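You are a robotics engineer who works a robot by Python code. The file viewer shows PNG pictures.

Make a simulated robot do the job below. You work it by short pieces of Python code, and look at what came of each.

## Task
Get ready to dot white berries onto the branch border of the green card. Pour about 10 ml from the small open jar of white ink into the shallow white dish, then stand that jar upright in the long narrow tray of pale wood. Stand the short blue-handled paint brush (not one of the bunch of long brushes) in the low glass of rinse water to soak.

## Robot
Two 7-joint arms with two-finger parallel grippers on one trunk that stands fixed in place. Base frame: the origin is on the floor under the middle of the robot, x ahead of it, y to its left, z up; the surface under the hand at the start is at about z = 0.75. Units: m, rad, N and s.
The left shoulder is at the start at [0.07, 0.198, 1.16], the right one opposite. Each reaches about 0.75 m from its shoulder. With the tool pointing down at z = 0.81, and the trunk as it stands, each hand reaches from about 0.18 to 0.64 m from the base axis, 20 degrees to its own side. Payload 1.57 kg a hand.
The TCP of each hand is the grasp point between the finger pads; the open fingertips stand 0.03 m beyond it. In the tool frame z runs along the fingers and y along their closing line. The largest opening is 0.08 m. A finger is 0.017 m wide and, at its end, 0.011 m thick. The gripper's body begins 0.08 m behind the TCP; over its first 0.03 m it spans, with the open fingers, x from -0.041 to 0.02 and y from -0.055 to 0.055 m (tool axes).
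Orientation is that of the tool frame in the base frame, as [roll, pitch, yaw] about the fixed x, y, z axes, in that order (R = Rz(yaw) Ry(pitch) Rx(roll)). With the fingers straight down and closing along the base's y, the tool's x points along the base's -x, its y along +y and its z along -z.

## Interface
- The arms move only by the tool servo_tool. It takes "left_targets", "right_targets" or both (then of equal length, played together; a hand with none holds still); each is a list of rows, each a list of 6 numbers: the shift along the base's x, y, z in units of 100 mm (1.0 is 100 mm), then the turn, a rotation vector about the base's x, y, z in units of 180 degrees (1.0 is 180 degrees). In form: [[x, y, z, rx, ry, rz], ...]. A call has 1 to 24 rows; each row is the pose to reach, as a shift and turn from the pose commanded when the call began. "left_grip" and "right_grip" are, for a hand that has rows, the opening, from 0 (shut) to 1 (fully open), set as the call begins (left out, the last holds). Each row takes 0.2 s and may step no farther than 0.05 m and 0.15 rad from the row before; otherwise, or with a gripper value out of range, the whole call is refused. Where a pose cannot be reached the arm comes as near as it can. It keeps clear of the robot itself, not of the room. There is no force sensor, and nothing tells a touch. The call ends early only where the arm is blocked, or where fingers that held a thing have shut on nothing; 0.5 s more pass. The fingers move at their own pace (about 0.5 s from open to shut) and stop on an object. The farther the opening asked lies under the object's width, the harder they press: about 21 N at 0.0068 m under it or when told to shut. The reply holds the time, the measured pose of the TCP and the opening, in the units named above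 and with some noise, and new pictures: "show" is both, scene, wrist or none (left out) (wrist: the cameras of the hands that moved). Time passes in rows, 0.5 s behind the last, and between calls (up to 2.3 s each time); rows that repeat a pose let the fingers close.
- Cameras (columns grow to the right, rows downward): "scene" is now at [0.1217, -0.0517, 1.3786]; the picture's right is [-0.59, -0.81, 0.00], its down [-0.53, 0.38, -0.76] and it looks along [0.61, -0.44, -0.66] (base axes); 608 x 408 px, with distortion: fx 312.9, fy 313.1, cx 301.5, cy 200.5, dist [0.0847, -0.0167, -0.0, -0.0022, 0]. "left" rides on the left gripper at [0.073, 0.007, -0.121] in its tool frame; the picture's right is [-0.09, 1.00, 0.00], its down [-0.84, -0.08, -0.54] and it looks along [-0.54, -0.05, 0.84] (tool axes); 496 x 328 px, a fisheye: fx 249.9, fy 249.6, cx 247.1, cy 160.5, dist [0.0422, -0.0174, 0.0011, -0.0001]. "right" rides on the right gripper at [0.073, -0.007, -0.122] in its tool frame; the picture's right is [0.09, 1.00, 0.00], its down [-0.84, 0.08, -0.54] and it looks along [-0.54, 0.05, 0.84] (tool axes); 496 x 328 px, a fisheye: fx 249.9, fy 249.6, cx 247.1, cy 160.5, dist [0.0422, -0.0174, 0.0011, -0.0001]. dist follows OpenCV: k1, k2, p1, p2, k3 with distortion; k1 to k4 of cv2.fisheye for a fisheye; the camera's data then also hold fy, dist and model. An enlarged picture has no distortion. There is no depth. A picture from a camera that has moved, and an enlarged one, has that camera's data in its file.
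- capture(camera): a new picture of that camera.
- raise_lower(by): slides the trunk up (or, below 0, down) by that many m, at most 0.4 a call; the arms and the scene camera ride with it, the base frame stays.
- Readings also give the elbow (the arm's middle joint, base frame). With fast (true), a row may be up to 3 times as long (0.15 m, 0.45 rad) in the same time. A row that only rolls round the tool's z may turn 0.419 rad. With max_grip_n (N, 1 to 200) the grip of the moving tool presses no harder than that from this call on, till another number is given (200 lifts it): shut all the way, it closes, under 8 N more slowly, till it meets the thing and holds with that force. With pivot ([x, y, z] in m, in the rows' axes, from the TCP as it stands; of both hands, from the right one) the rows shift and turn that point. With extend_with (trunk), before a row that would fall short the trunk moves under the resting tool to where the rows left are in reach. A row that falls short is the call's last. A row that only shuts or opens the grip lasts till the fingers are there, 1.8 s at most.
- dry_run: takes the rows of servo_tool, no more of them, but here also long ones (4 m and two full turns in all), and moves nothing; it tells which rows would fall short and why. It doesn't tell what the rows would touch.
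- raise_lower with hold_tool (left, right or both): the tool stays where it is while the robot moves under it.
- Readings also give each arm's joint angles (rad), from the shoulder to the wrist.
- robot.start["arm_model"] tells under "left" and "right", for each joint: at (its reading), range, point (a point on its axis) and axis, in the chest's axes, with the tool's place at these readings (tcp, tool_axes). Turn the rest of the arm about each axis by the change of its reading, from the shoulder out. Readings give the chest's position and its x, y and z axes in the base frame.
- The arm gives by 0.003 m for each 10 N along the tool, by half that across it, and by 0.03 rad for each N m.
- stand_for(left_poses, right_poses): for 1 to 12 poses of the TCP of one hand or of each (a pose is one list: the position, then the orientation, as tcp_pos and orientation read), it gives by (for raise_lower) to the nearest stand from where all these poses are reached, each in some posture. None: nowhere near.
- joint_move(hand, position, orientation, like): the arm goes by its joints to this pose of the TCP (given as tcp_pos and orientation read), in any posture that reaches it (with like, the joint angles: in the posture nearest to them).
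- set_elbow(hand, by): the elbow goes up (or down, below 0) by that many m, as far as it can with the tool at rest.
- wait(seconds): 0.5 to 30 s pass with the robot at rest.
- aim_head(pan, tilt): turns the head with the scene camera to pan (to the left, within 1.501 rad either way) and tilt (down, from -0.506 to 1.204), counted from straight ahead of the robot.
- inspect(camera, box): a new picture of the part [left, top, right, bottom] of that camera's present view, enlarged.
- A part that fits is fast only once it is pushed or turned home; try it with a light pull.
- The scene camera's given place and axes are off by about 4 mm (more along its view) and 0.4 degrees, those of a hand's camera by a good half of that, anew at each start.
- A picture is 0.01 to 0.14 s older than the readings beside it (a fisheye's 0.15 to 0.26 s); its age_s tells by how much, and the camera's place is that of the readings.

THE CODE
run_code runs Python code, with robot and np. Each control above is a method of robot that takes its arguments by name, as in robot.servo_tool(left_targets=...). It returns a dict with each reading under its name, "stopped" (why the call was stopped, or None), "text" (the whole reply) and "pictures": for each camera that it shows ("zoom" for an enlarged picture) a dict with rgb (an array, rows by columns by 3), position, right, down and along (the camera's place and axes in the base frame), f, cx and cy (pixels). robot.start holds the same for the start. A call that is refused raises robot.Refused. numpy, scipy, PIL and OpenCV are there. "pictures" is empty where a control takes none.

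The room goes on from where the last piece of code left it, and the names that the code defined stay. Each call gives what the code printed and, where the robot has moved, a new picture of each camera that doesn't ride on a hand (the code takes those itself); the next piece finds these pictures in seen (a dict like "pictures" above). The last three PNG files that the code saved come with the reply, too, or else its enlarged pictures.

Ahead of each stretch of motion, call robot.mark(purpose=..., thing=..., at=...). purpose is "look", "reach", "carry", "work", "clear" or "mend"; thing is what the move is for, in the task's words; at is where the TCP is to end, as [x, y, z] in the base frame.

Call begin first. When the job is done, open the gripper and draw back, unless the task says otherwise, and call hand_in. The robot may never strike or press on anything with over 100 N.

Request:
begin()

```text
The code runs in /workdir/runs/start0.
t: 0.0
left_tcp_pos: [0.4441, -0.0109, 1.0493]
left_orientation: [3.141, -0.002, -3.142]
left_grip_width: 0.08
left_joint angles: [1.805, 0.33, -1.491, 1.696, 1.81, -1.695, 1.391]
left_elbow: [0.3074, 0.2535, 1.2175]
right_tcp_pos: [0.2497, -0.3014, 1.039]
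right_orientation: [3.14, 0.001, -3.14]
right_grip_width: 0.08
right_joint angles: [1.192, 2.007, -0.913, 2.318, -1.243, 1.686, -2.759]
right_elbow: [-0.008, -0.4343, 1.2077]
trunk travel left (down, up): [-0.734, 0.206]
chest position: [0.003, -0.0016, 1.16]
chest axes: [[1.0, 0.0, -0.0019], [0.0, 1.0, 0.0012], [0.0019, -0.0012, 1.0]]
head pan, tilt: [-0.628, 0.712]
at 0 s; pictures: scene
```

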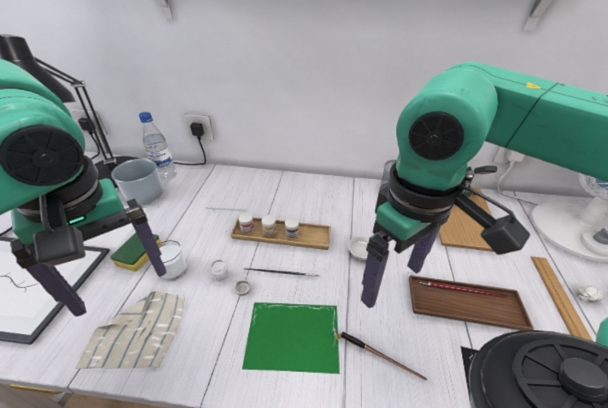

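```python
from PIL import Image
import cv2
print(robot.start.keys())
print(robot.start['arm_model'])
def save(p,name,s=1):
    im=Image.fromarray(p['rgb'])
    if s!=1: im=im.resize((int(im.width*s),int(im.height*s)),Image.LANCZOS)
    im.save(name)
r=robot.capture(camera='scene'); P0=r['pictures']['scene']
print({k:v for k,v in P0.items() if k!='rgb'})
save(P0,'s0.png',2)
L0=robot.capture(camera='left')['pictures']['left']; save(L0,'l0.png',2)
R0=robot.capture(camera='right')['pictures']['right']; save(R0,'r0.png',2)
print({k:v for k,v in L0.items() if k!='rgb'})
print({k:v for k,v in R0.items() if k!='rgb'})
```

```text
dict_keys(['stopped', 'text', 't', 'left_tcp_pos', 'left_orientation', 'left_grip_width', 'left_joint angles', 'left_elbow', 'right_tcp_pos', 'right_orientation', 'right_grip_width', 'right_joint angles', 'right_elbow', 'trunk travel left (down, up)', 'chest position', 'chest axes', 'head pan, tilt', 'pictures', 'arm_model'])
{'left': {'at': [1.80415, 0.32917, -1.49069, 1.69559, 1.81026, -1.69489, 1.39033], 'range': [[-1.15192, 2.96706], [-0.40143, 2.56563], [-2.56563, 2.56563], [0.03491, 2.51327], [-2.86234, 2.86234], [-2.00713, 2.00713], [-3.00197, 3.00197]], 'point': [[0.0678, 0.1349, 0.0003], [0.0678, 0.1997, 0.0002], [0.1368, 0.2239, 0.0167], [0.3059, 0.2543, 0.0595], [0.3485, 0.1709, 0.0775], [0.4395, -0.0081, 0.102], [0.4396, -0.0081, 0.047]], 'axis': [[0.0, -1.0, 0.0012], [-0.233, 0.0011, 0.9725], [-0.9203, -0.3234, -0.2202], [0.2574, -0.0768, -0.9632], [-0.1778, 0.9761, -0.1254], [-0.9838, -0.1795, -0.0024], [-0.0027, 0.0012, 1.0]], 'slides': [False, False, False, False, False, False, False], 'tcp': [0.4401, -0.0083, -0.108], 'tool_axes': [[-1.0, -0.0001, -0.0027], [0.0, 1.0, -0.0012], [0.0027, -0.0012, -1.0]]}, 'right': {'at': [1.19223, 2.00626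, -0.91246, 2.3185, -1.24233, 1.68634, -2.75919], 'range': [[-1.15192, 2.96706], [-0.40143, 2.56563], [-2.56563, 2.56563], [0.03491, 2.51327], [-2.86234, 2.86234], [-2.00713, 2.00713], [-3.00197, 3.00197]], 'point': [[0.0678, -0.1322, 0.0006], [0.0678, -0.197, 0.0007], [0.0384, -0.265, 0.0124], [-0.0054, -0.4328, 0.0482], [0.0875, -0.4236, 0.0679], [0.2445, -0.2982, 0.0906], [0.2447, -0.2983, 0.0356]], 'axis': [[0.0, -1.0, 0.0012], [-0.3679, -0.0011, -0.9299], [-0.3923, -0.9065, 0.1563], [-0.2248, 0.2592, 0.9393], [0.9208, 0.3719, 0.1178], [-0.3742, 0.9273, -0.002], [0.0031, -0.001, -1.0]], 'slides': [False, False, False, False, False, False, False], 'tcp': [0.2452, -0.2984, -0.1194], 'tool_axes': [[-1.0, -0.0012, -0.0031], [-0.0012, 1.0, -0.001], [0.0031, -0.001, -1.0]]}}
{'position': array([ 0.1217, -0.0517,  1.3786]), 'right': array([-5.871e-01, -8.095e-01,  2.000e-04]), 'down': array([-0.5309,  0.3848, -0.755 ]), 'along': array([ 0.6111, -0.4434, -0.6557]), 'f': 312.9, 'cx': 301.5, 'cy': 200.5, 'fy': 313.1, 'dist': array([ 0.0847, -0.0167, -0.    , -0.0022,  0.    ]), 'model': 'radial', 'age_s': 0.037}
{'position': array([ 0.3715, -0.0046,  1.1714]), 'right': array([9.340e-02, 9.957e-01, 9.000e-04]), 'down': array([ 0.837 , -0.0791,  0.5414]), 'along': array([ 0.5391, -0.0498, -0.8407]), 'f': 249.9, 'cx': 247.1, 'cy': 160.5, 'fy': 249.6, 'dist': array([ 0.0422, -0.0174,  0.0011, -0.0001]), 'model': 'fisheye', 'age_s': 0.197}
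{'position': array([ 0.1757, -0.3068,  1.1595]), 'right': array([-0.0936,  0.9956,  0.0025]), 'down': array([0.8367, 0.0772, 0.5421]), 'along': array([ 0.5395,  0.0529, -0.8403]), 'f': 249.9, 'cx': 247.1, 'cy': 160.5, 'fy': 249.6, 'dist': array([ 0.0422, -0.0174,  0.0011, -0.0001]), 'model': 'fisheye', 'age_s': 0.221}
at 0 s; pictures: s0.png, l0.png, r0.png
```

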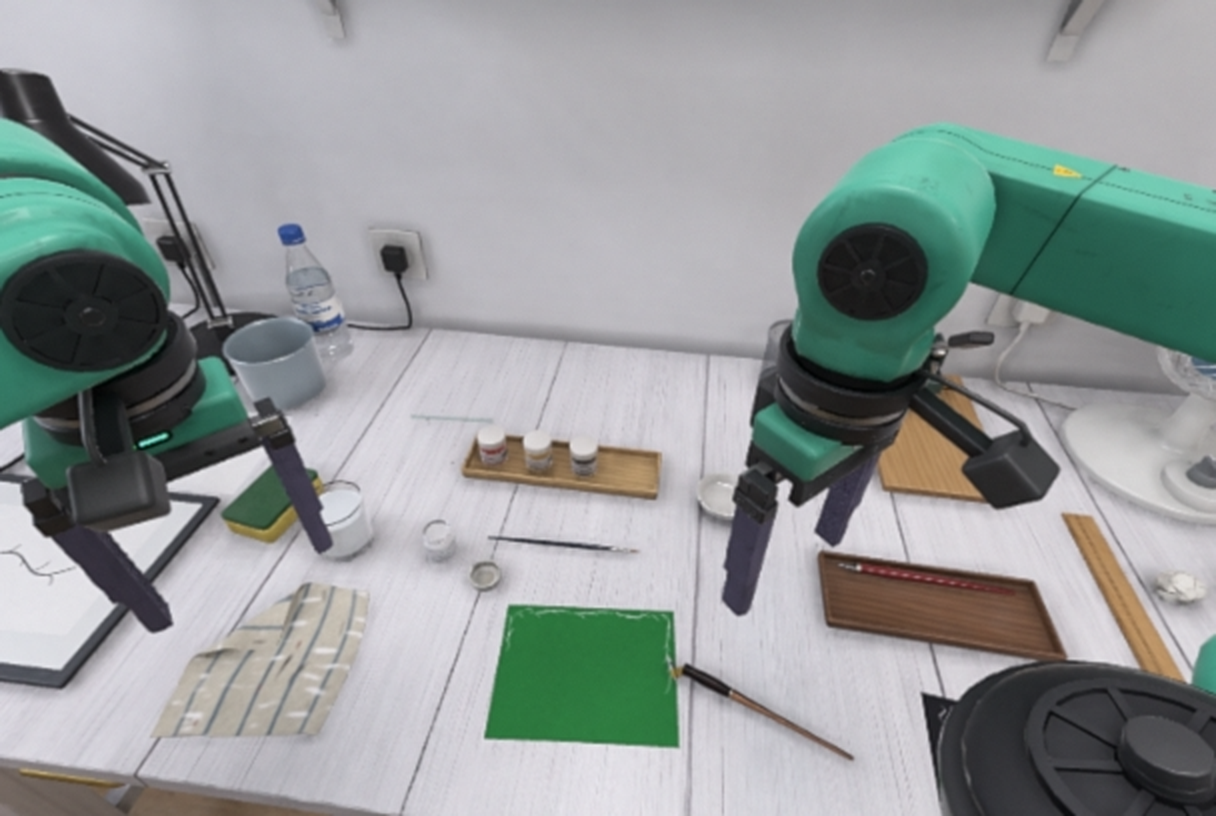

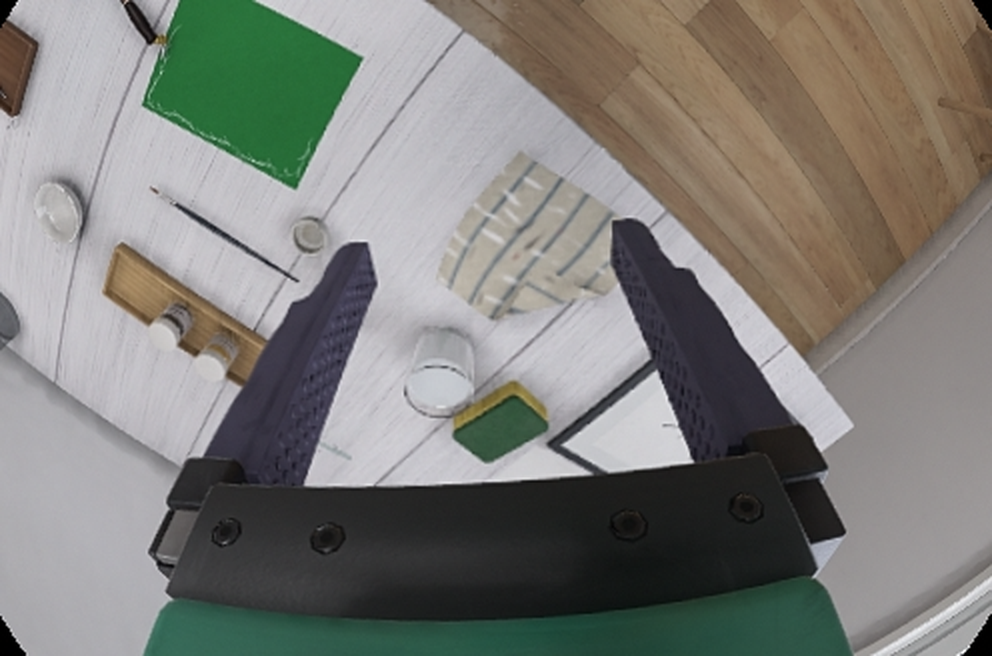

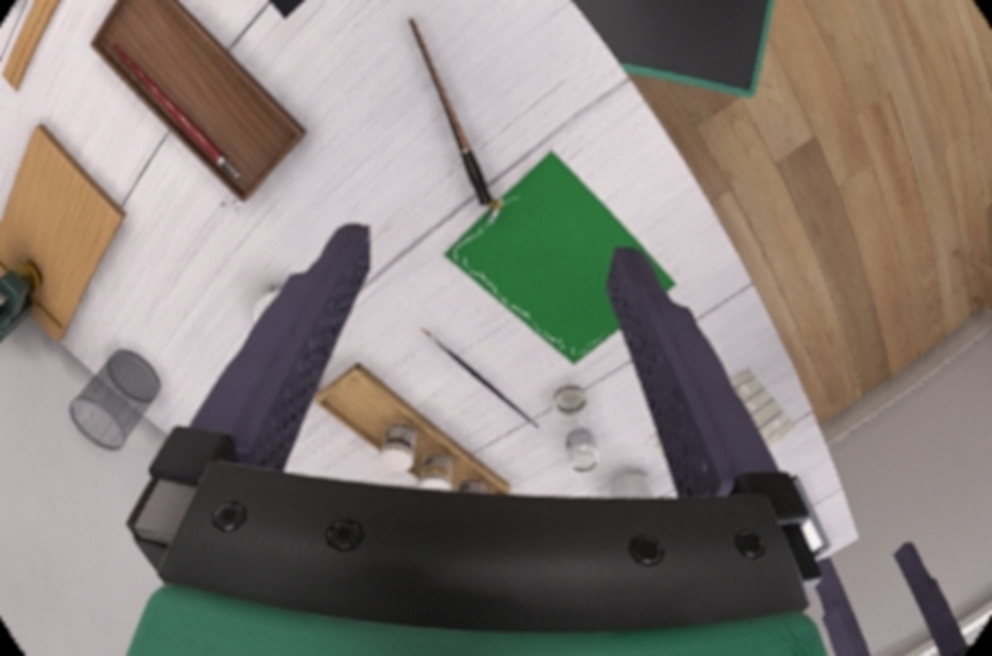

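```python
Z={}
def zoom(cam,box,name):
    r=robot.inspect(camera=cam,box=box); p=r['pictures']['zoom']; Z[name]=p; save(p,name+'.png'); 
    print(name,p['rgb'].shape,{k:v for k,v in p.items() if k!='rgb'})
    return p
zoom('scene',[185,240,285,307],'z_jar')
zoom('scene',[135,225,235,292],'z_glass')
zoom('scene',[225,205,385,312],'z_tray')
```

```text
z_jar (410, 608, 3) {'position': array([ 0.1217, -0.0517,  1.3786]), 'right': array([-5.871e-01, -8.095e-01,  2.000e-04]), 'down': array([-0.5309,  0.3848, -0.755 ]), 'along': array([ 0.6111, -0.4434, -0.6557]), 'f': 1930.2, 'cx': 708.1, 'cy': -240.3, 'age_s': 0.037}
z_glass (410, 608, 3) {'position': array([ 0.1217, -0.0517,  1.3786]), 'right': array([-5.871e-01, -8.095e-01,  2.000e-04]), 'down': array([-0.5309,  0.3848, -0.755 ]), 'along': array([ 0.6111, -0.4434, -0.6557]), 'f': 1925.6, 'cx': 1005.7, 'cy': -147.1, 'age_s': 0.037}
z_tray (410, 608, 3) {'position': array([ 0.1217, -0.0517,  1.3786]), 'right': array([-5.871e-01, -8.095e-01,  2.000e-04]), 'down': array([-0.5309,  0.3848, -0.755 ]), 'along': array([ 0.6111, -0.4434, -0.6557]), 'f': 1195.4, 'cx': 290.3, 'cy': -14.4, 'age_s': 0.037}
at 0 s; pictures: z_jar.png, z_glass.png, z_tray.png
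```

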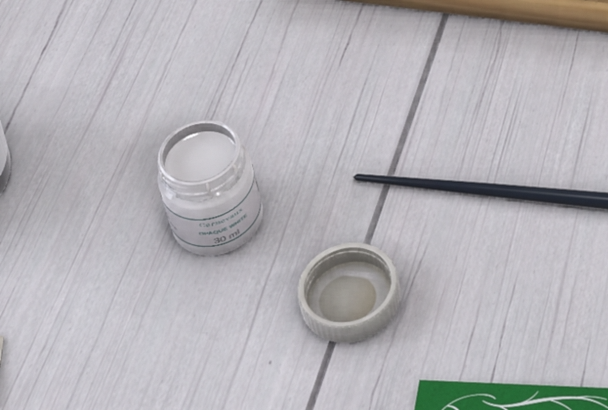

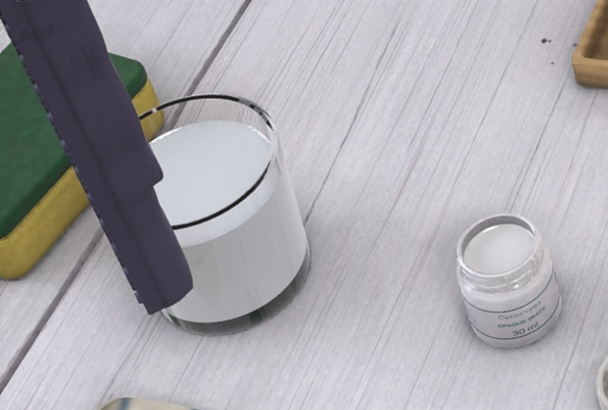

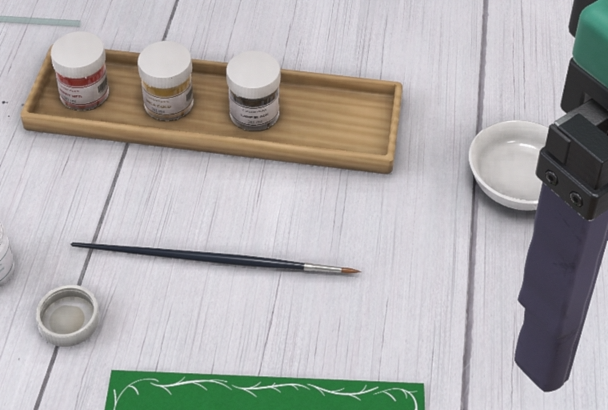

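```python
zoom('scene',[197,252,247,286],'z_jar2')
zoom('right',[255,185,335,240],'zr_jar')
zoom('left',[0,75,80,130],'zl_dish')
```

```text
z_jar2 (410, 608, 3) {'position': array([ 0.1217, -0.0517,  1.3786]), 'right': array([-5.871e-01, -8.095e-01,  2.000e-04]), 'down': array([-0.5309,  0.3848, -0.755 ]), 'along': array([ 0.6111, -0.4434, -0.6557]), 'f': 3792.4, 'cx': 1255.8, 'cy': -616.4, 'age_s': 0.037}
zr_jar (496, 496, 3) {'position': array([ 0.1757, -0.3068,  1.1595]), 'right': array([-0.0936,  0.9956,  0.0025]), 'down': array([0.8367, 0.0772, 0.5421]), 'along': array([ 0.5395,  0.0529, -0.8403]), 'f': 1437.9, 'cx': -46.0, 'cy': -68.6, 'age_s': 0.221}
zl_dish (496, 496, 3) {'position': array([ 0.3715, -0.0046,  1.1714]), 'right': array([9.340e-02, 9.957e-01, 9.000e-04]), 'down': array([ 0.837 , -0.0791,  0.5414]), 'along': array([ 0.5391, -0.0498, -0.8407]), 'f': 653.3, 'cx': 1004.4, 'cy': 468.2, 'age_s': 0.197}
at 0 s; pictures: z_jar2.png, zr_jar.png, zl_dish.png
```

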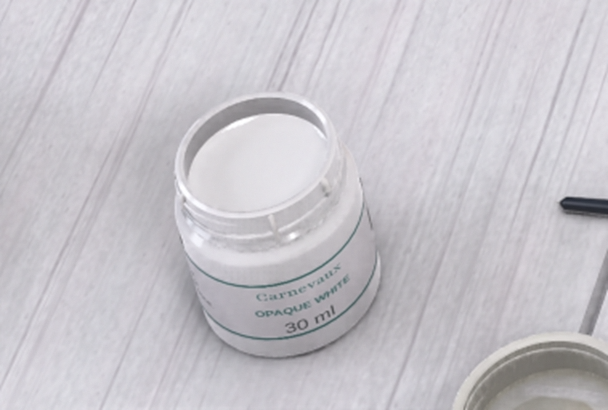

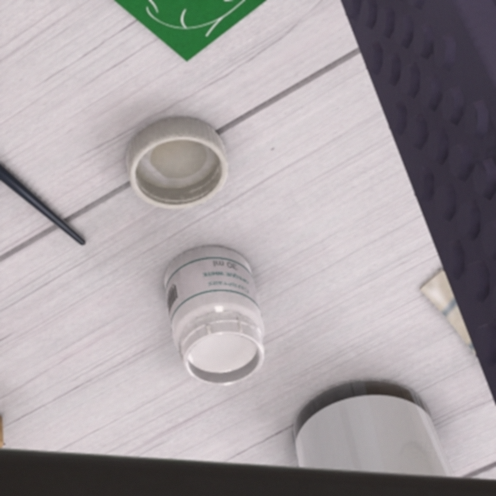

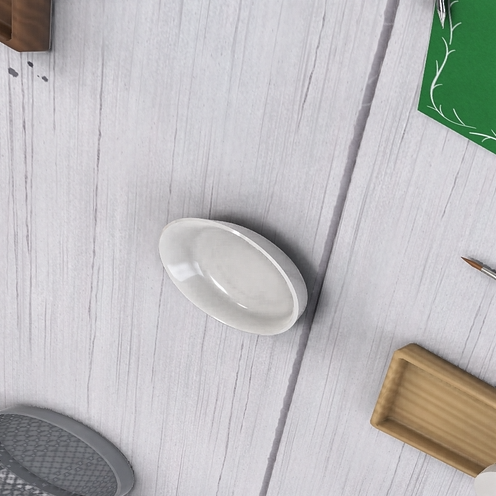

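```python
from scipy.spatial.transform import Rotation as Rot
from scipy.optimize import least_squares
np.set_printoptions(precision=4,suppress=True,linewidth=160)
def Kof(p): return np.array([[p['f'],0,p['cx']],[0,p.get('fy',p['f']),p['cy']],[0,0,1.]])
def axes(p): return np.array([p['right'],p['down'],p['along']],float)
def ray(p,u,v):
    m=p.get('model')
    pt=np.array([[[u,v]]],float)
    if m=='radial': x,y=cv2.undistortPoints(pt,Kof(p),np.array(p['dist'],float))[0,0]
    elif m=='fisheye': x,y=cv2.fisheye.undistortPoints(pt,Kof(p),np.array(p['dist'],float))[0,0]
    else: x,y=(u-p['cx'])/p['f'],(v-p['cy'])/p['f']
    d=axes(p).T@np.array([x,y,1.]); return d/np.linalg.norm(d)
def onz(p,u,v,z):
    d=ray(p,u,v); o=np.array(p['position']); return o+d*(z-o[2])/d[2]
def proj(p,X):
    X=np.atleast_2d(np.array(X,float)); c=(X-p['position'])@np.linalg.inv(axes(p).T).T
    m=p.get('model')
    if m=='radial': return cv2.projectPoints(c[:,None,:].copy(),np.zeros(3),np.zeros(3),Kof(p),np.array(p['dist'],float))[0][:,0]
    if m=='fisheye': return cv2.fisheye.projectPoints(c[:,None,:].copy(),np.zeros(3),np.zeros(3),Kof(p),np.array(p['dist'],float))[0][:,0]
    return np.c_[c[:,0]/c[:,2]*p['f']+p['cx'],c[:,1]/c[:,2]*p['f']+p['cy']]
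def tri(*obs):
    A=np.zeros((3,3));b=np.zeros(3);L=[]
    for p,u,v in obs:
        d=ray(p,u,v);M=np.eye(3)-np.outer(d,d);A+=M;b+=M@p['position'];L.append((M,p['position']))
    X=np.linalg.solve(A,b); return X,[round(float(np.linalg.norm(M@(X-o))),4) for M,o in L]
zoom('scene',[230,290,360,380],'z_card')
zoom('right',[210,65,345,195],'zr_card')
zoom('left',[60,0,190,110],'zl_card')
```

```text
z_card (410, 608, 3) {'position': array([ 0.1217, -0.0517,  1.3786]), 'right': array([-0.5871, -0.8095,  0.0002]), 'down': array([-0.5309,  0.3848, -0.755 ]), 'along': array([ 0.6111, -0.4434, -0.6557]), 'f': 1478.5, 'cx': 333.5, 'cy': -417.5, 'age_s': 0.037}
zr_card (496, 496, 3) {'position': array([ 0.1757, -0.3068,  1.1595]), 'right': array([-0.0936,  0.9956,  0.0025]), 'down': array([0.8367, 0.0772, 0.5421]), 'along': array([ 0.5395,  0.0529, -0.8403]), 'f': 845.4, 'cx': 131.9, 'cy': 363.9, 'age_s': 0.221}
zl_card (496, 496, 3) {'position': array([ 0.3715, -0.0046,  1.1714]), 'right': array([0.0934, 0.9957, 0.0009]), 'down': array([ 0.837 , -0.0791,  0.5414]), 'along': array([ 0.5391, -0.0498, -0.8407]), 'f': 579.9, 'cx': 631.9, 'cy': 579.6, 'age_s': 0.197}
at 0 s; pictures: z_card.png, zr_card.png, zl_card.png
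```

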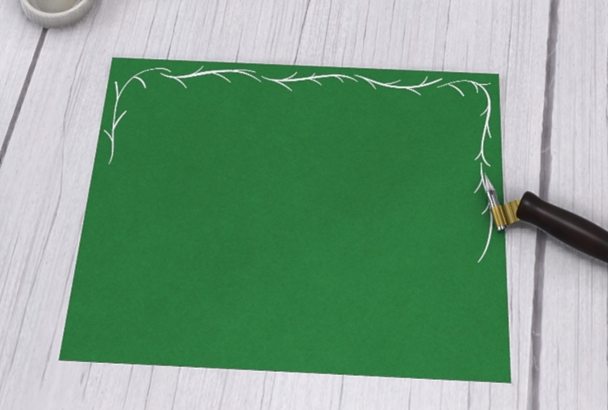

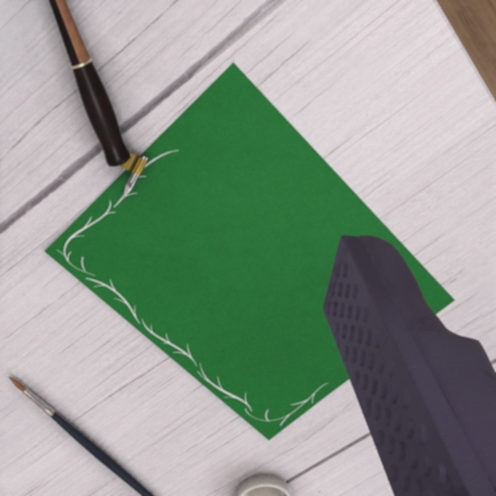

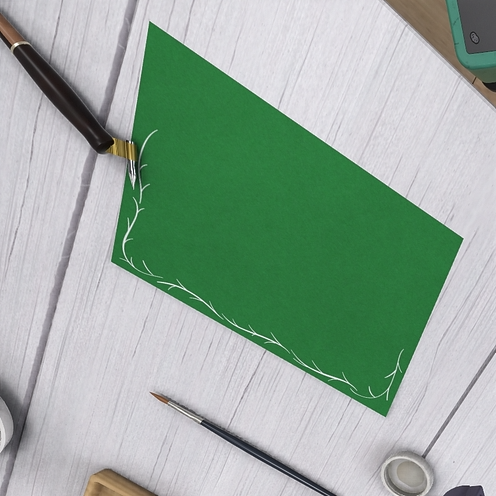

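```python
S,R_,L_=Z['z_card'],Z['zr_card'],Z['zl_card']
obs={'FL':[(S,112.5,57.5),(R_,269,440),(L_,386,416.5)],
'FR':[(S,498.5,74),(R_,45,250),(L_,111.5,261.5)],
'NR':[(S,511,382.5),(R_,233.5,62.5),(L_,149.5,21)],
'NL':[(S,59,360),(R_,454.5,299.5),(L_,463,238.5)],
'btip':[(Z['z_tray'],361,271.5),(R_,9,375.5),(L_,149.5,392)],
'bend':[(Z['z_jar'],354,177.5),(Z['zr_jar'],85,243),(L0,149.3,140.3)]}
for k,o in obs.items():
    print(k,*tri(*o)); print('   SR',*tri(o[0],o[1]),'SL',*tri(o[0],o[2]),'RL',*tri(o[1],o[2]))
    print('   ',[onz(*a,0.75) for a in o])
zoom('left',[185,150,255,220],'zl_glass')
zoom('left',[40,110,140,200],'zl_tray')
zoom('right',[150,170,270,250],'zr_tray')
```

```text
FL [ 0.4842 -0.1919  0.7553] [0.0044, 0.0023, 0.0024]
   SR [ 0.4921 -0.1911  0.7451] [0.0019, 0.0019] SL [ 0.4777 -0.1855  0.7727] [0.0004, 0.0004] RL [ 0.4825 -0.1935  0.7546] [0.0002, 0.0002]
    [array([ 0.4914, -0.1908,  0.75  ]), array([ 0.4861, -0.1922,  0.75  ]), array([ 0.4835, -0.1954,  0.75  ])]
FR [ 0.3713 -0.332   0.7561] [0.0041, 0.0029, 0.0014]
   SR [ 0.3769 -0.3345  0.7446] [0.0027, 0.0027] SL [ 0.3704 -0.3251  0.7666] [0.0005, 0.0005] RL [ 0.3697 -0.3336  0.7546] [0.0006, 0.0006]
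    [array([ 0.3776, -0.3331,  0.75  ]), array([ 0.3713, -0.3336,  0.75  ]), array([ 0.3701, -0.3377,  0.75  ])]
NR [ 0.2674 -0.2485  0.7553] [0.0034, 0.0023, 0.0013]
   SR [ 0.2697 -0.2488  0.7473] [0.0022, 0.0022] SL [ 0.2682 -0.244   0.7638] [0.0004, 0.0004] RL [ 0.2659 -0.25    0.7543] [0.0001, 0.0001]
    [array([ 0.2713, -0.248 ,  0.75  ]), array([ 0.2668, -0.2493,  0.75  ]), array([ 0.2649, -0.2525,  0.75  ])]
NL [ 0.38   -0.1084  0.7543] [0.0041, 0.0022, 0.0022]
   SR [ 0.3848 -0.106   0.7455] [0.002, 0.002] SL [ 0.3779 -0.1054  0.7683] [0.0012, 0.0012] RL [ 0.3785 -0.1102  0.7538] [0.0001, 0.0001]
    [array([ 0.385 , -0.1059,  0.75  ]), array([ 0.3803, -0.1083,  0.75  ]), array([ 0.3786, -0.1112,  0.75  ])]
btip [ 0.4503 -0.3492  0.7591] [0.0045, 0.003, 0.0018]
   SR [ 0.4596 -0.3529  0.7448] [0.0025, 0.0025] SL [ 0.4471 -0.3407  0.7717] [0.0009, 0.0009] RL [ 0.4486 -0.3509  0.7578] [0.0006, 0.0006]
    [array([ 0.4595, -0.3518,  0.75  ]), array([ 0.4532, -0.3514,  0.75  ]), array([ 0.4505, -0.358 ,  0.75  ])]
bend [ 0.5758 -0.2152  0.7559] [0.0052, 0.0023, 0.0031]
   SR [ 0.588  -0.2149  0.7435] [0.0017, 0.0017] SL [ 0.5627 -0.2058  0.7787] [0.0012, 0.0012] RL [ 0.5734 -0.217   0.7554] [0.0005, 0.0005]
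    [array([ 0.5851, -0.2141,  0.75  ]), array([ 0.5794, -0.2159,  0.75  ]), array([ 0.5756, -0.2194,  0.75  ])]
zl_glass (496, 496, 3) {'position': array([ 0.3715, -0.0046,  1.1714]), 'right': array([0.0934, 0.9957, 0.0009]), 'down': array([ 0.837 , -0.0791,  0.5414]), 'along': array([ 0.5391, -0.0498, -0.8407]), 'f': 1711.4, 'cx': 440.4, 'cy': 73.4, 'age_s': 0.197}
zl_tray (496, 496, 3) {'position': array([ 0.3715, -0.0046,  1.1714]), 'right': array([0.0934, 0.9957, 0.0009]), 'down': array([ 0.837 , -0.0791,  0.5414]), 'along': array([ 0.5391, -0.0498, -0.8407]), 'f': 799.9, 'cx': 858.3, 'cy': 271.2, 'age_s': 0.197}
zr_tray (496, 496, 3) {'position': array([ 0.1757, -0.3068,  1.1595]), 'right': array([-0.0936,  0.9956,  0.0025]), 'down': array([0.8367, 0.0772, 0.5421]), 'along': array([ 0.5395,  0.0529, -0.8403]), 'f': 954.9, 'cx': 404.5, 'cy': 42.8, 'age_s': 0.221}
at 0 s; pictures: zl_glass.png, zl_tray.png, zr_tray.png
```

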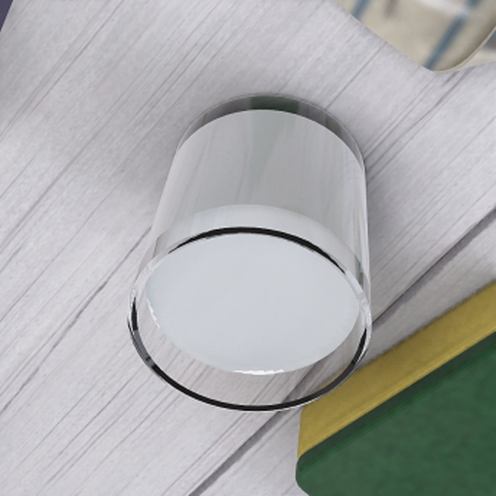

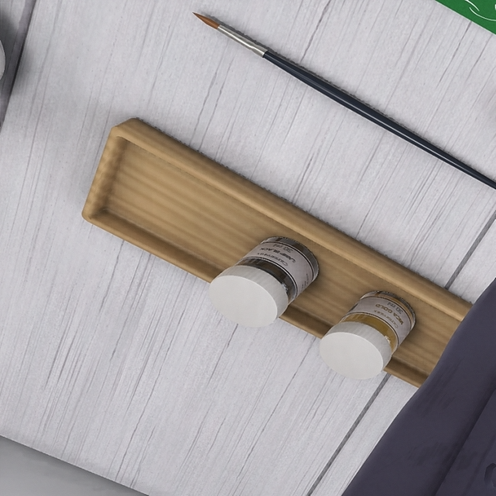

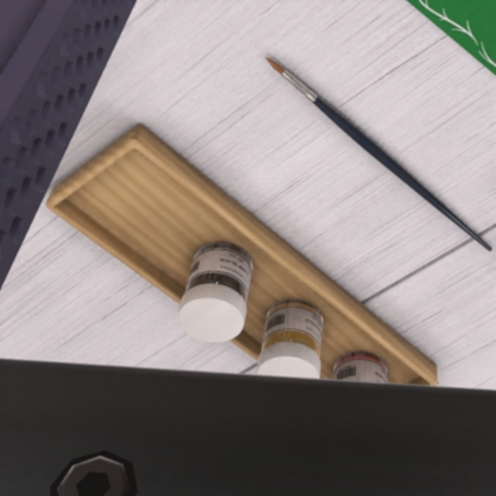

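```python
zoom('scene',[60,100,240,220],'z_a')
zoom('scene',[400,230,608,370],'z_b')
zoom('right',[0,90,140,240],'z_c')
```

```text
z_a (410, 608, 3) {'position': array([ 0.1217, -0.0517,  1.3786]), 'right': array([-0.5871, -0.8095,  0.0002]), 'down': array([-0.5309,  0.3848, -0.755 ]), 'along': array([ 0.6111, -0.4434, -0.6557]), 'f': 1079.9, 'cx': 806.9, 'cy': 342.4, 'age_s': 0.037}
z_b (410, 608, 3) {'position': array([ 0.1217, -0.0517,  1.3786]), 'right': array([-0.5871, -0.8095,  0.0002]), 'down': array([-0.5309,  0.3848, -0.755 ]), 'along': array([ 0.6111, -0.4434, -0.6557]), 'f': 936.6, 'cx': -274.7, 'cy': -83.7, 'age_s': 0.037}
z_c (496, 496, 3) {'position': array([ 0.1757, -0.3068,  1.1595]), 'right': array([-0.0936,  0.9956,  0.0025]), 'down': array([0.8367, 0.0772, 0.5421]), 'along': array([ 0.5395,  0.0529, -0.8403]), 'f': 463.2, 'cx': 705.7, 'cy': 233.8, 'age_s': 0.221}
at 0 s; pictures: z_a.png, z_b.png, z_c.png
```

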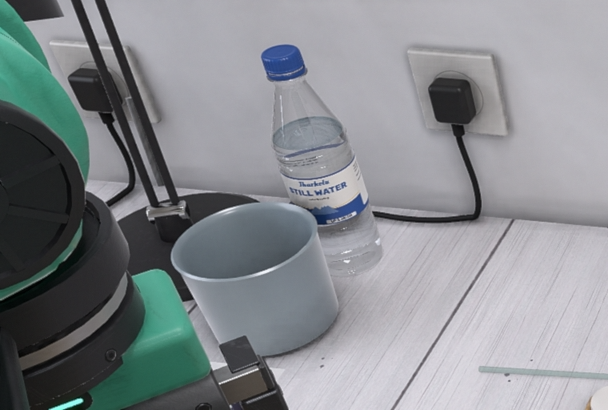

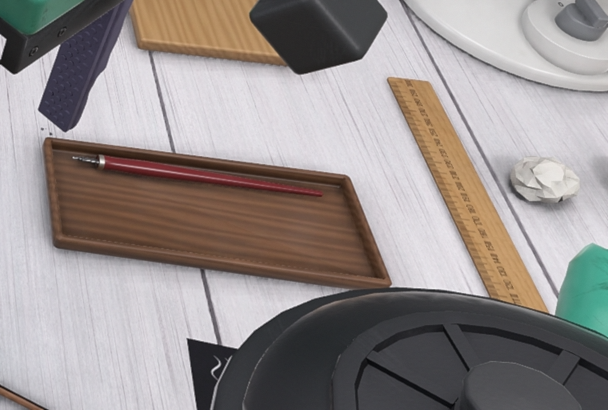

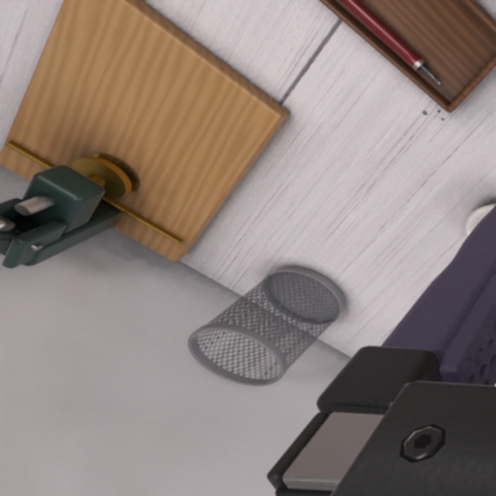

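```python
def camname(n): return 'right' if n.startswith('zr') or n=='z_c' else 'left' if n.startswith('zl') else 'scene'
for n,p in Z.items(): p['cam']=camname(n)
P0['cam']='scene';L0['cam']='left';R0['cam']='right'
def zoom(cam,box,name,sv=True):
    r=robot.inspect(camera=cam,box=[int(round(b)) for b in box]); p=r['pictures']['zoom']; p['cam']=cam; Z[name]=p
    if sv: save(p,name+'.png')
    return p
COR={'scene':np.zeros(6),'left':np.zeros(6),'right':np.zeros(6)}
def cor(p,C=None):
    c=(C or COR)[p['cam']]; A=axes(p).T
    U,_,Vt=np.linalg.svd(A);A=U@Vt
    q=dict(p); q['position']=np.array(p['position'])+A@c[:3]
    B=A@Rot.from_rotvec(c[3:]).as_matrix(); q['right'],q['down'],q['along']=B.T; return q
obs['btip']=[(Z['z_tray'],361,271.5),(Z['zr_tray'],265,56),(Z['zl_tray'],192,12)]
obs['ferr']=[(Z['z_tray'],304,267),(Z['zr_tray'],315.5,98),(Z['zl_tray'],265,53)]
obs['bend']=[(Z['z_jar'],354,177.5),(Z['zr_jar'],85,243)]
obs['cap3']=[(Z['z_tray'],253.5,69.5),(Z['zr_tray'],211,320),(Z['zl_tray'],243,301)]
obs['cap2']=[(Z['z_tray'],164,58.5),(Z['zl_tray'],352,356)]
def res(x):
    C={'scene':x[:6],'left':x[6:12],'right':x[12:18]};zt=x[18];r=[]
    for i,(k,o) in enumerate(obs.items()):
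        X=x[19+3*i:22+3*i]
        for p,u,v in o:
            q=cor(p,C);d=ray(q,u,v);e=X-q['position'];r+=list((e-d*(d@e))/0.0004)
        if k in('FL','FR','NR','NL'): r.append((X[2]-zt)/0.0001)
    for c,(a,b) in zip(C.values(),[(0.003,0.005),(0.0017,0.003),(0.0017,0.003)]):
        r+=list(c[:3]/np.array([a,a,a*1.5]))+list(c[3:]/b)
    return np.array(r)
x0=np.r_[np.zeros(18),0.754,np.concatenate([tri(*o)[0] for o in obs.values()])]
s=least_squares(res,x0,x_scale=0.001);x=s.x
cov=np.linalg.inv(s.jac.T@s.jac)
print(s.cost,x[:18].reshape(3,6),x[18],np.sqrt(np.diag(cov))[18:22])
for i,k in enumerate(obs):print(k,x[19+3*i:22+3*i])
COR={'scene':x[:6].copy(),'left':x[6:12].copy(),'right':x[12:18].copy()};ZT=x[18]-0.0003
def ortho(p,x0,x1,y0,y1,z,ppm=1000):
    xs=np.arange(x1,x0,-1/ppm);ys=np.arange(y1,y0,-1/ppm)
    X,Y=np.meshgrid(xs,ys,indexing='ij');uv=proj(p,np.c_[X.ravel(),Y.ravel(),np.full(X.size,z)]).reshape(*X.shape,2).astype(np.float32)
    return cv2.remap(p['rgb'],uv[...,0],uv[...,1],cv2.INTER_CUBIC)
im=ortho(cor(P0),0.0,1.1,-0.9,0.3,ZT,900).copy()
for a in np.arange(0,1.11,0.1): 
    v=int((1.1-a)*900);cv2.line(im,(0,v),(im.shape[1],v),(255,0,0),1);cv2.putText(im,'%.1f'%a,(2,v-2),0,0.5,(255,0,0))
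for a in np.arange(-0.9,0.31,0.1): 
    u=int((0.3-a)*900);cv2.line(im,(u,0),(u,im.shape[0]),(0,0,255),1);cv2.putText(im,'%.1f'%a,(u+2,14),0,0.5,(0,0,255))
Image.fromarray(im).save('ortho.png')
```

```text
5.518286634848832 [[ 0.0024  0.0013  0.002  -0.0034  0.0048  0.0002]
 [ 0.0006  0.0001 -0.0001 -0.0009  0.0017  0.0015]
 [-0.0001  0.0006 -0.0004  0.0018 -0.0002 -0.0012]] 0.7518129190531402 [0.0038 0.0024 0.0015 0.0038]
FL [ 0.4838 -0.1932  0.7518]
FR [ 0.3705 -0.334   0.7518]
NR [ 0.2659 -0.2497  0.7518]
NL [ 0.379  -0.1092  0.7518]
btip [ 0.4495 -0.3513  0.7556]
bend [ 0.5758 -0.2166  0.7527]
ferr [ 0.4732 -0.3247  0.7558]
cap3 [ 0.5971 -0.3734  0.7997]
cap2 [ 0.642  -0.3301  0.7991]
at 0 s; pictures: ortho.png
```

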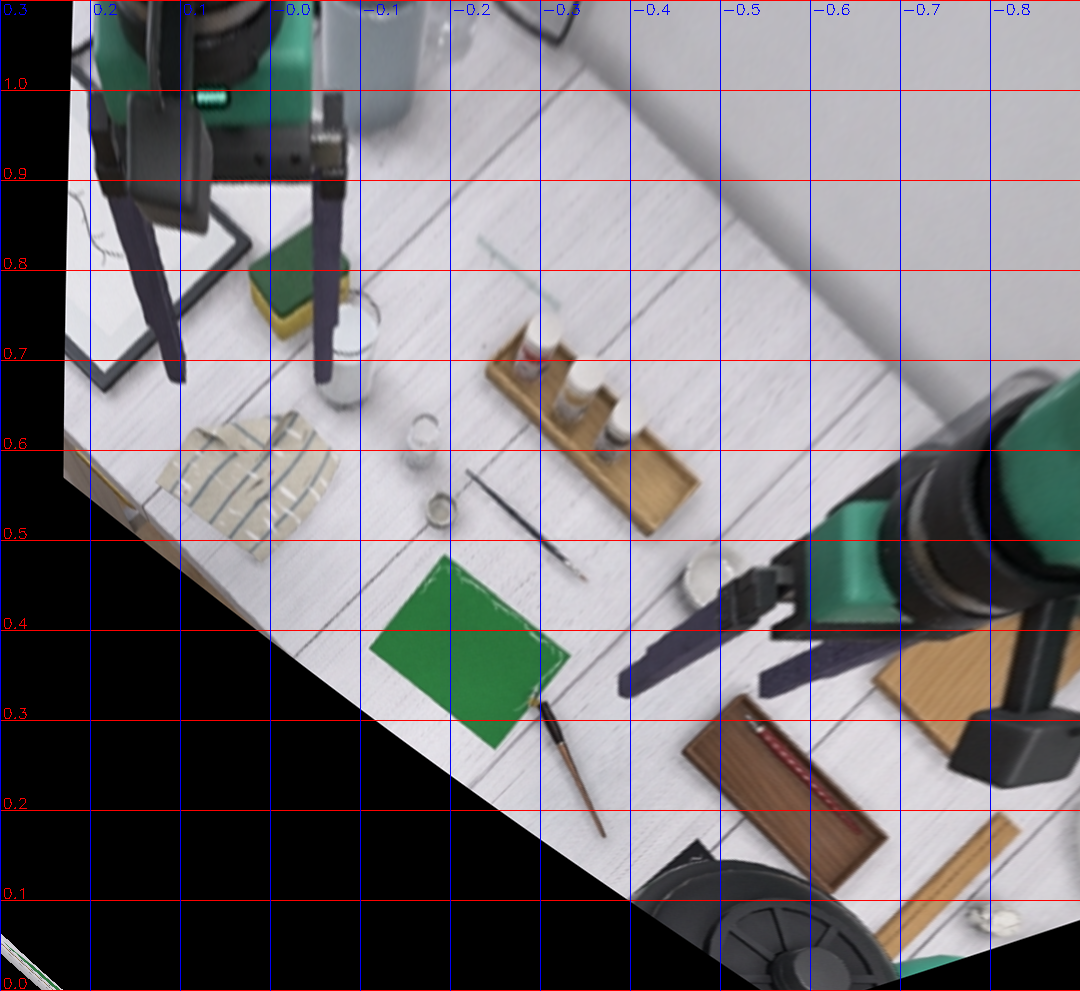

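```python
def crop(p,box,s,name,grid=20,enh=None,draw=None):
    x0,y0,x1,y1=box;a=p['rgb'][y0:y1,x0:x1].astype(np.float32)
    if enh: a=np.clip((a-enh[0])/(enh[1]-enh[0])*255,0,255)
    im=cv2.resize(a.astype(np.uint8),None,fx=s,fy=s,interpolation=cv2.INTER_CUBIC)
    if grid:
        for u in range((x0//grid+1)*grid,x1,grid):
            U=int((u-x0+0.5)*s);cv2.line(im,(U,0),(U,8),(255,0,0),1);cv2.putText(im,str(u),(U-12,20),0,0.4,(255,0,0))
        for v in range((y0//grid+1)*grid,y1,grid):
            V=int((v-y0+0.5)*s);cv2.line(im,(0,V),(8,V),(255,0,0),1);cv2.putText(im,str(v),(10,V+4),0,0.4,(255,0,0))
    if draw:
        for pts,col in draw:
            for u,v in pts: cv2.circle(im,(int(round((u-x0+0.5)*s-0.5)),int(round((v-y0+0.5)*s-0.5))),1,col,-1)
    Image.fromarray(im).save(name)
    return lambda U,V:((U+0.5)/s-0.5+x0,(V+0.5)/s-0.5+y0)
zoom('right',[271,205,311,245],'zr_jar2',False)
f1=crop(Z['z_jar2'],(150,70,410,380),3,'a.png',enh=(110,240))
f2=crop(Z['zr_jar2'],(120,90,380,400),3,'b.png',enh=(110,240))
```

```text
at 0 s; pictures: a.png, b.png
```

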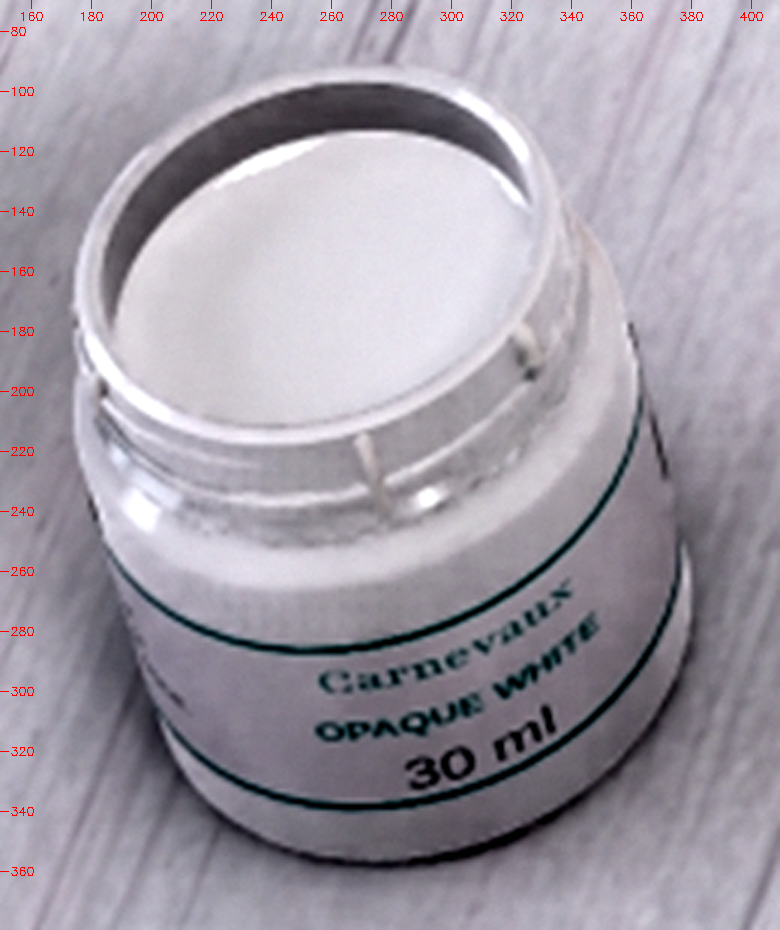

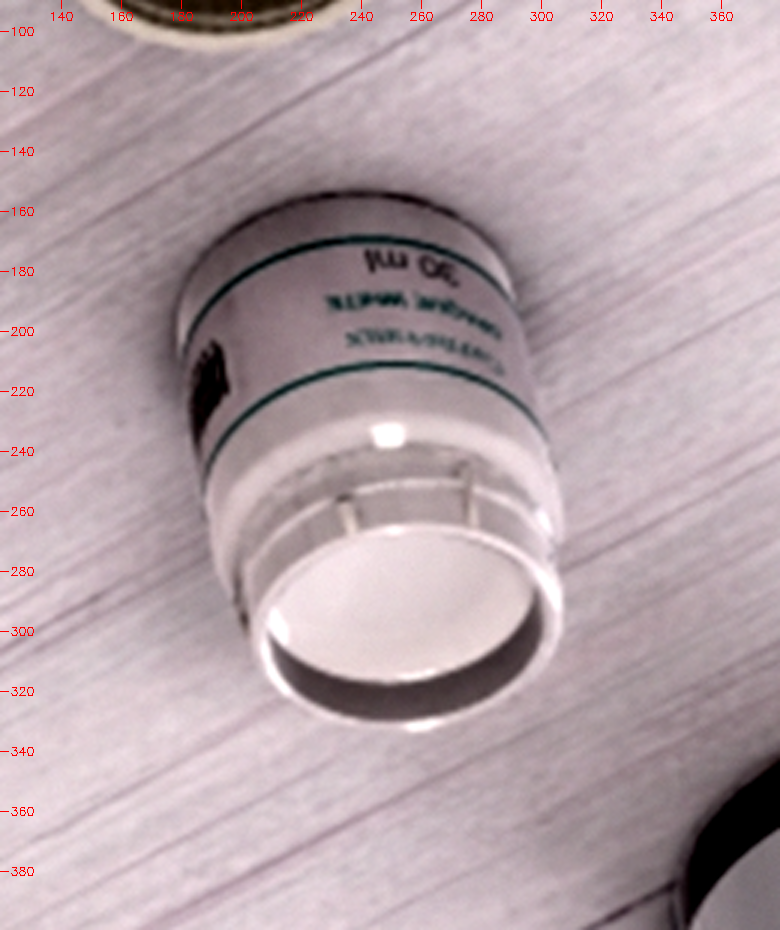

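```python
pS,pR=cor(Z['z_jar2']),cor(Z['zr_jar2'])
J={'ro':([(372,65),(450,77),(520,130),(553,200),(545,280),(500,345),(430,402),(350,434),(260,445),(170,429),(100,375),(76,295),(95,215),(150,145),(230,92),(300,72)],[(400,523),(470,527),(530,555),(563,605),(548,665),(490,712),(420,731),(340,724),(280,695),(253,645),(275,585),(330,543)]),
'ri':([(372,82),(450,97),(505,145),(530,205),(525,270),(480,338),(400,394),(320,420),(250,425),(170,405),(115,355),(102,290),(125,210),(180,148),(250,104)],[(400,722),(470,706),(525,665),(543,615),(520,565),(470,538),(400,535),(330,556),(280,598),(268,650),(300,695),(350,717)]),
'liq':([(372,130),(450,145),(500,180),(300,140),(220,177),(150,243),(120,300)],[(275,640),(320,672),(390,682),(460,668),(510,635),(535,595)]),
'lt':([(112,558),(170,615),(240,643),(320,651),(400,638),(480,604),(560,543),(620,465),(640,400)],[(207,475),(250,418),(320,377),(400,364),(470,375),(520,405),(545,440)]),
'lb':([(165,720),(220,772),(290,800),(360,806),(450,792),(530,760),(600,708),(660,630),(680,570)],[(185,355),(230,290),(300,250),(370,238),(440,250),(490,278),(515,310)]),
'bot':([(225,820),(300,855),(380,865),(470,850),(560,810),(630,750),(680,670)],[(190,275),(240,222),(300,197),(360,190),(430,200),(480,228)]),
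'liqnear':([(190,530),(280,548),(380,535),(480,490),(540,430)],[(260,505),(330,462),(400,450),(470,460)]),
'sh':([(170,562),(280,592),(380,580),(470,540),(550,470)],[(240,480),(310,430),(390,412),(470,425)]),
'neckb':([(130,450),(200,492),(280,503),(360,493),(450,452),(520,395)],[(290,525),(340,496),(400,484),(460,485),(520,510)])}
def res(x):
    r=[]
    for i,(k,(a,b)) in enumerate(J.items()):
        z,rad=x[4+2*i:6+2*i]
        for p,f,pts,c in((pS,f1,a,x[:2]),(pR,f2,b,x[2:4])):
            for U,V in pts: r.append((np.linalg.norm(onz(p,*f(U,V),z)[:2]-c)-rad)/0.0002)
    r.append((x[4+2*5]-ZT-0.0005)/0.0002)
    r.append((x[5+2*3]-x[5+2*4])/0.00005)
    r+=list((x[:2]-x[2:4])/0.001)
    return r
x0=np.r_[0.59,-0.168,0.59,-0.168,[.795,.015,.795,.014,.788,.014,.778,.018,.76,.018,.752,.018,.785,.016,.78,.018,.79,.015]]
s=least_squares(res,x0,x_scale=0.001);x=s.x;sd=np.sqrt(np.diag(np.linalg.inv(s.jac.T@s.jac)));print(s.cost,x[:4])
for i,k in enumerate(J):print(k,'h %.1f r %.1f'%((x[4+2*i]-ZT)*1e3,x[5+2*i]*1e3),sd[4+2*i:6+2*i]*1e3)
JAR=(x[:2]+x[2:4])/2
zoom('left',[10,85,50,125],'zl_dish2',False)
zoom('scene',[340,228,400,268],'z_dish2',False)
f3=crop(Z['zl_dish2'],(0,0,496,496),2,'a.png',grid=50)
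f4=crop(Z['z_dish2'],(0,0,500,410),2,'b.png',grid=50)
f5=crop(Z['zl_glass'],(100,70,400,430),3,'c.png',grid=50)
```

```text
60.684129165312065 [ 0.5899 -0.1647  0.5898 -0.1655]
ro h 42.5 r 14.9 [0.2862 0.0389]
ri h 42.4 r 13.4 [0.286  0.0394]
liq h 37.7 r 13.2 [0.3406 0.1496]
lt h 24.8 r 17.3 [0.3258 0.0884]
lb h 7.9 r 17.3 [0.3379 0.0887]
bot h 0.5 r 16.9 [0.1978 0.1813]
liqnear h 35.1 r 16.9 [0.4717 0.321 ]
sh h 30.0 r 16.5 [0.4542 0.2835]
neckb h 38.4 r 15.9 [0.3941 0.2302]
at 0 s; pictures: a.png, b.png, c.png
```

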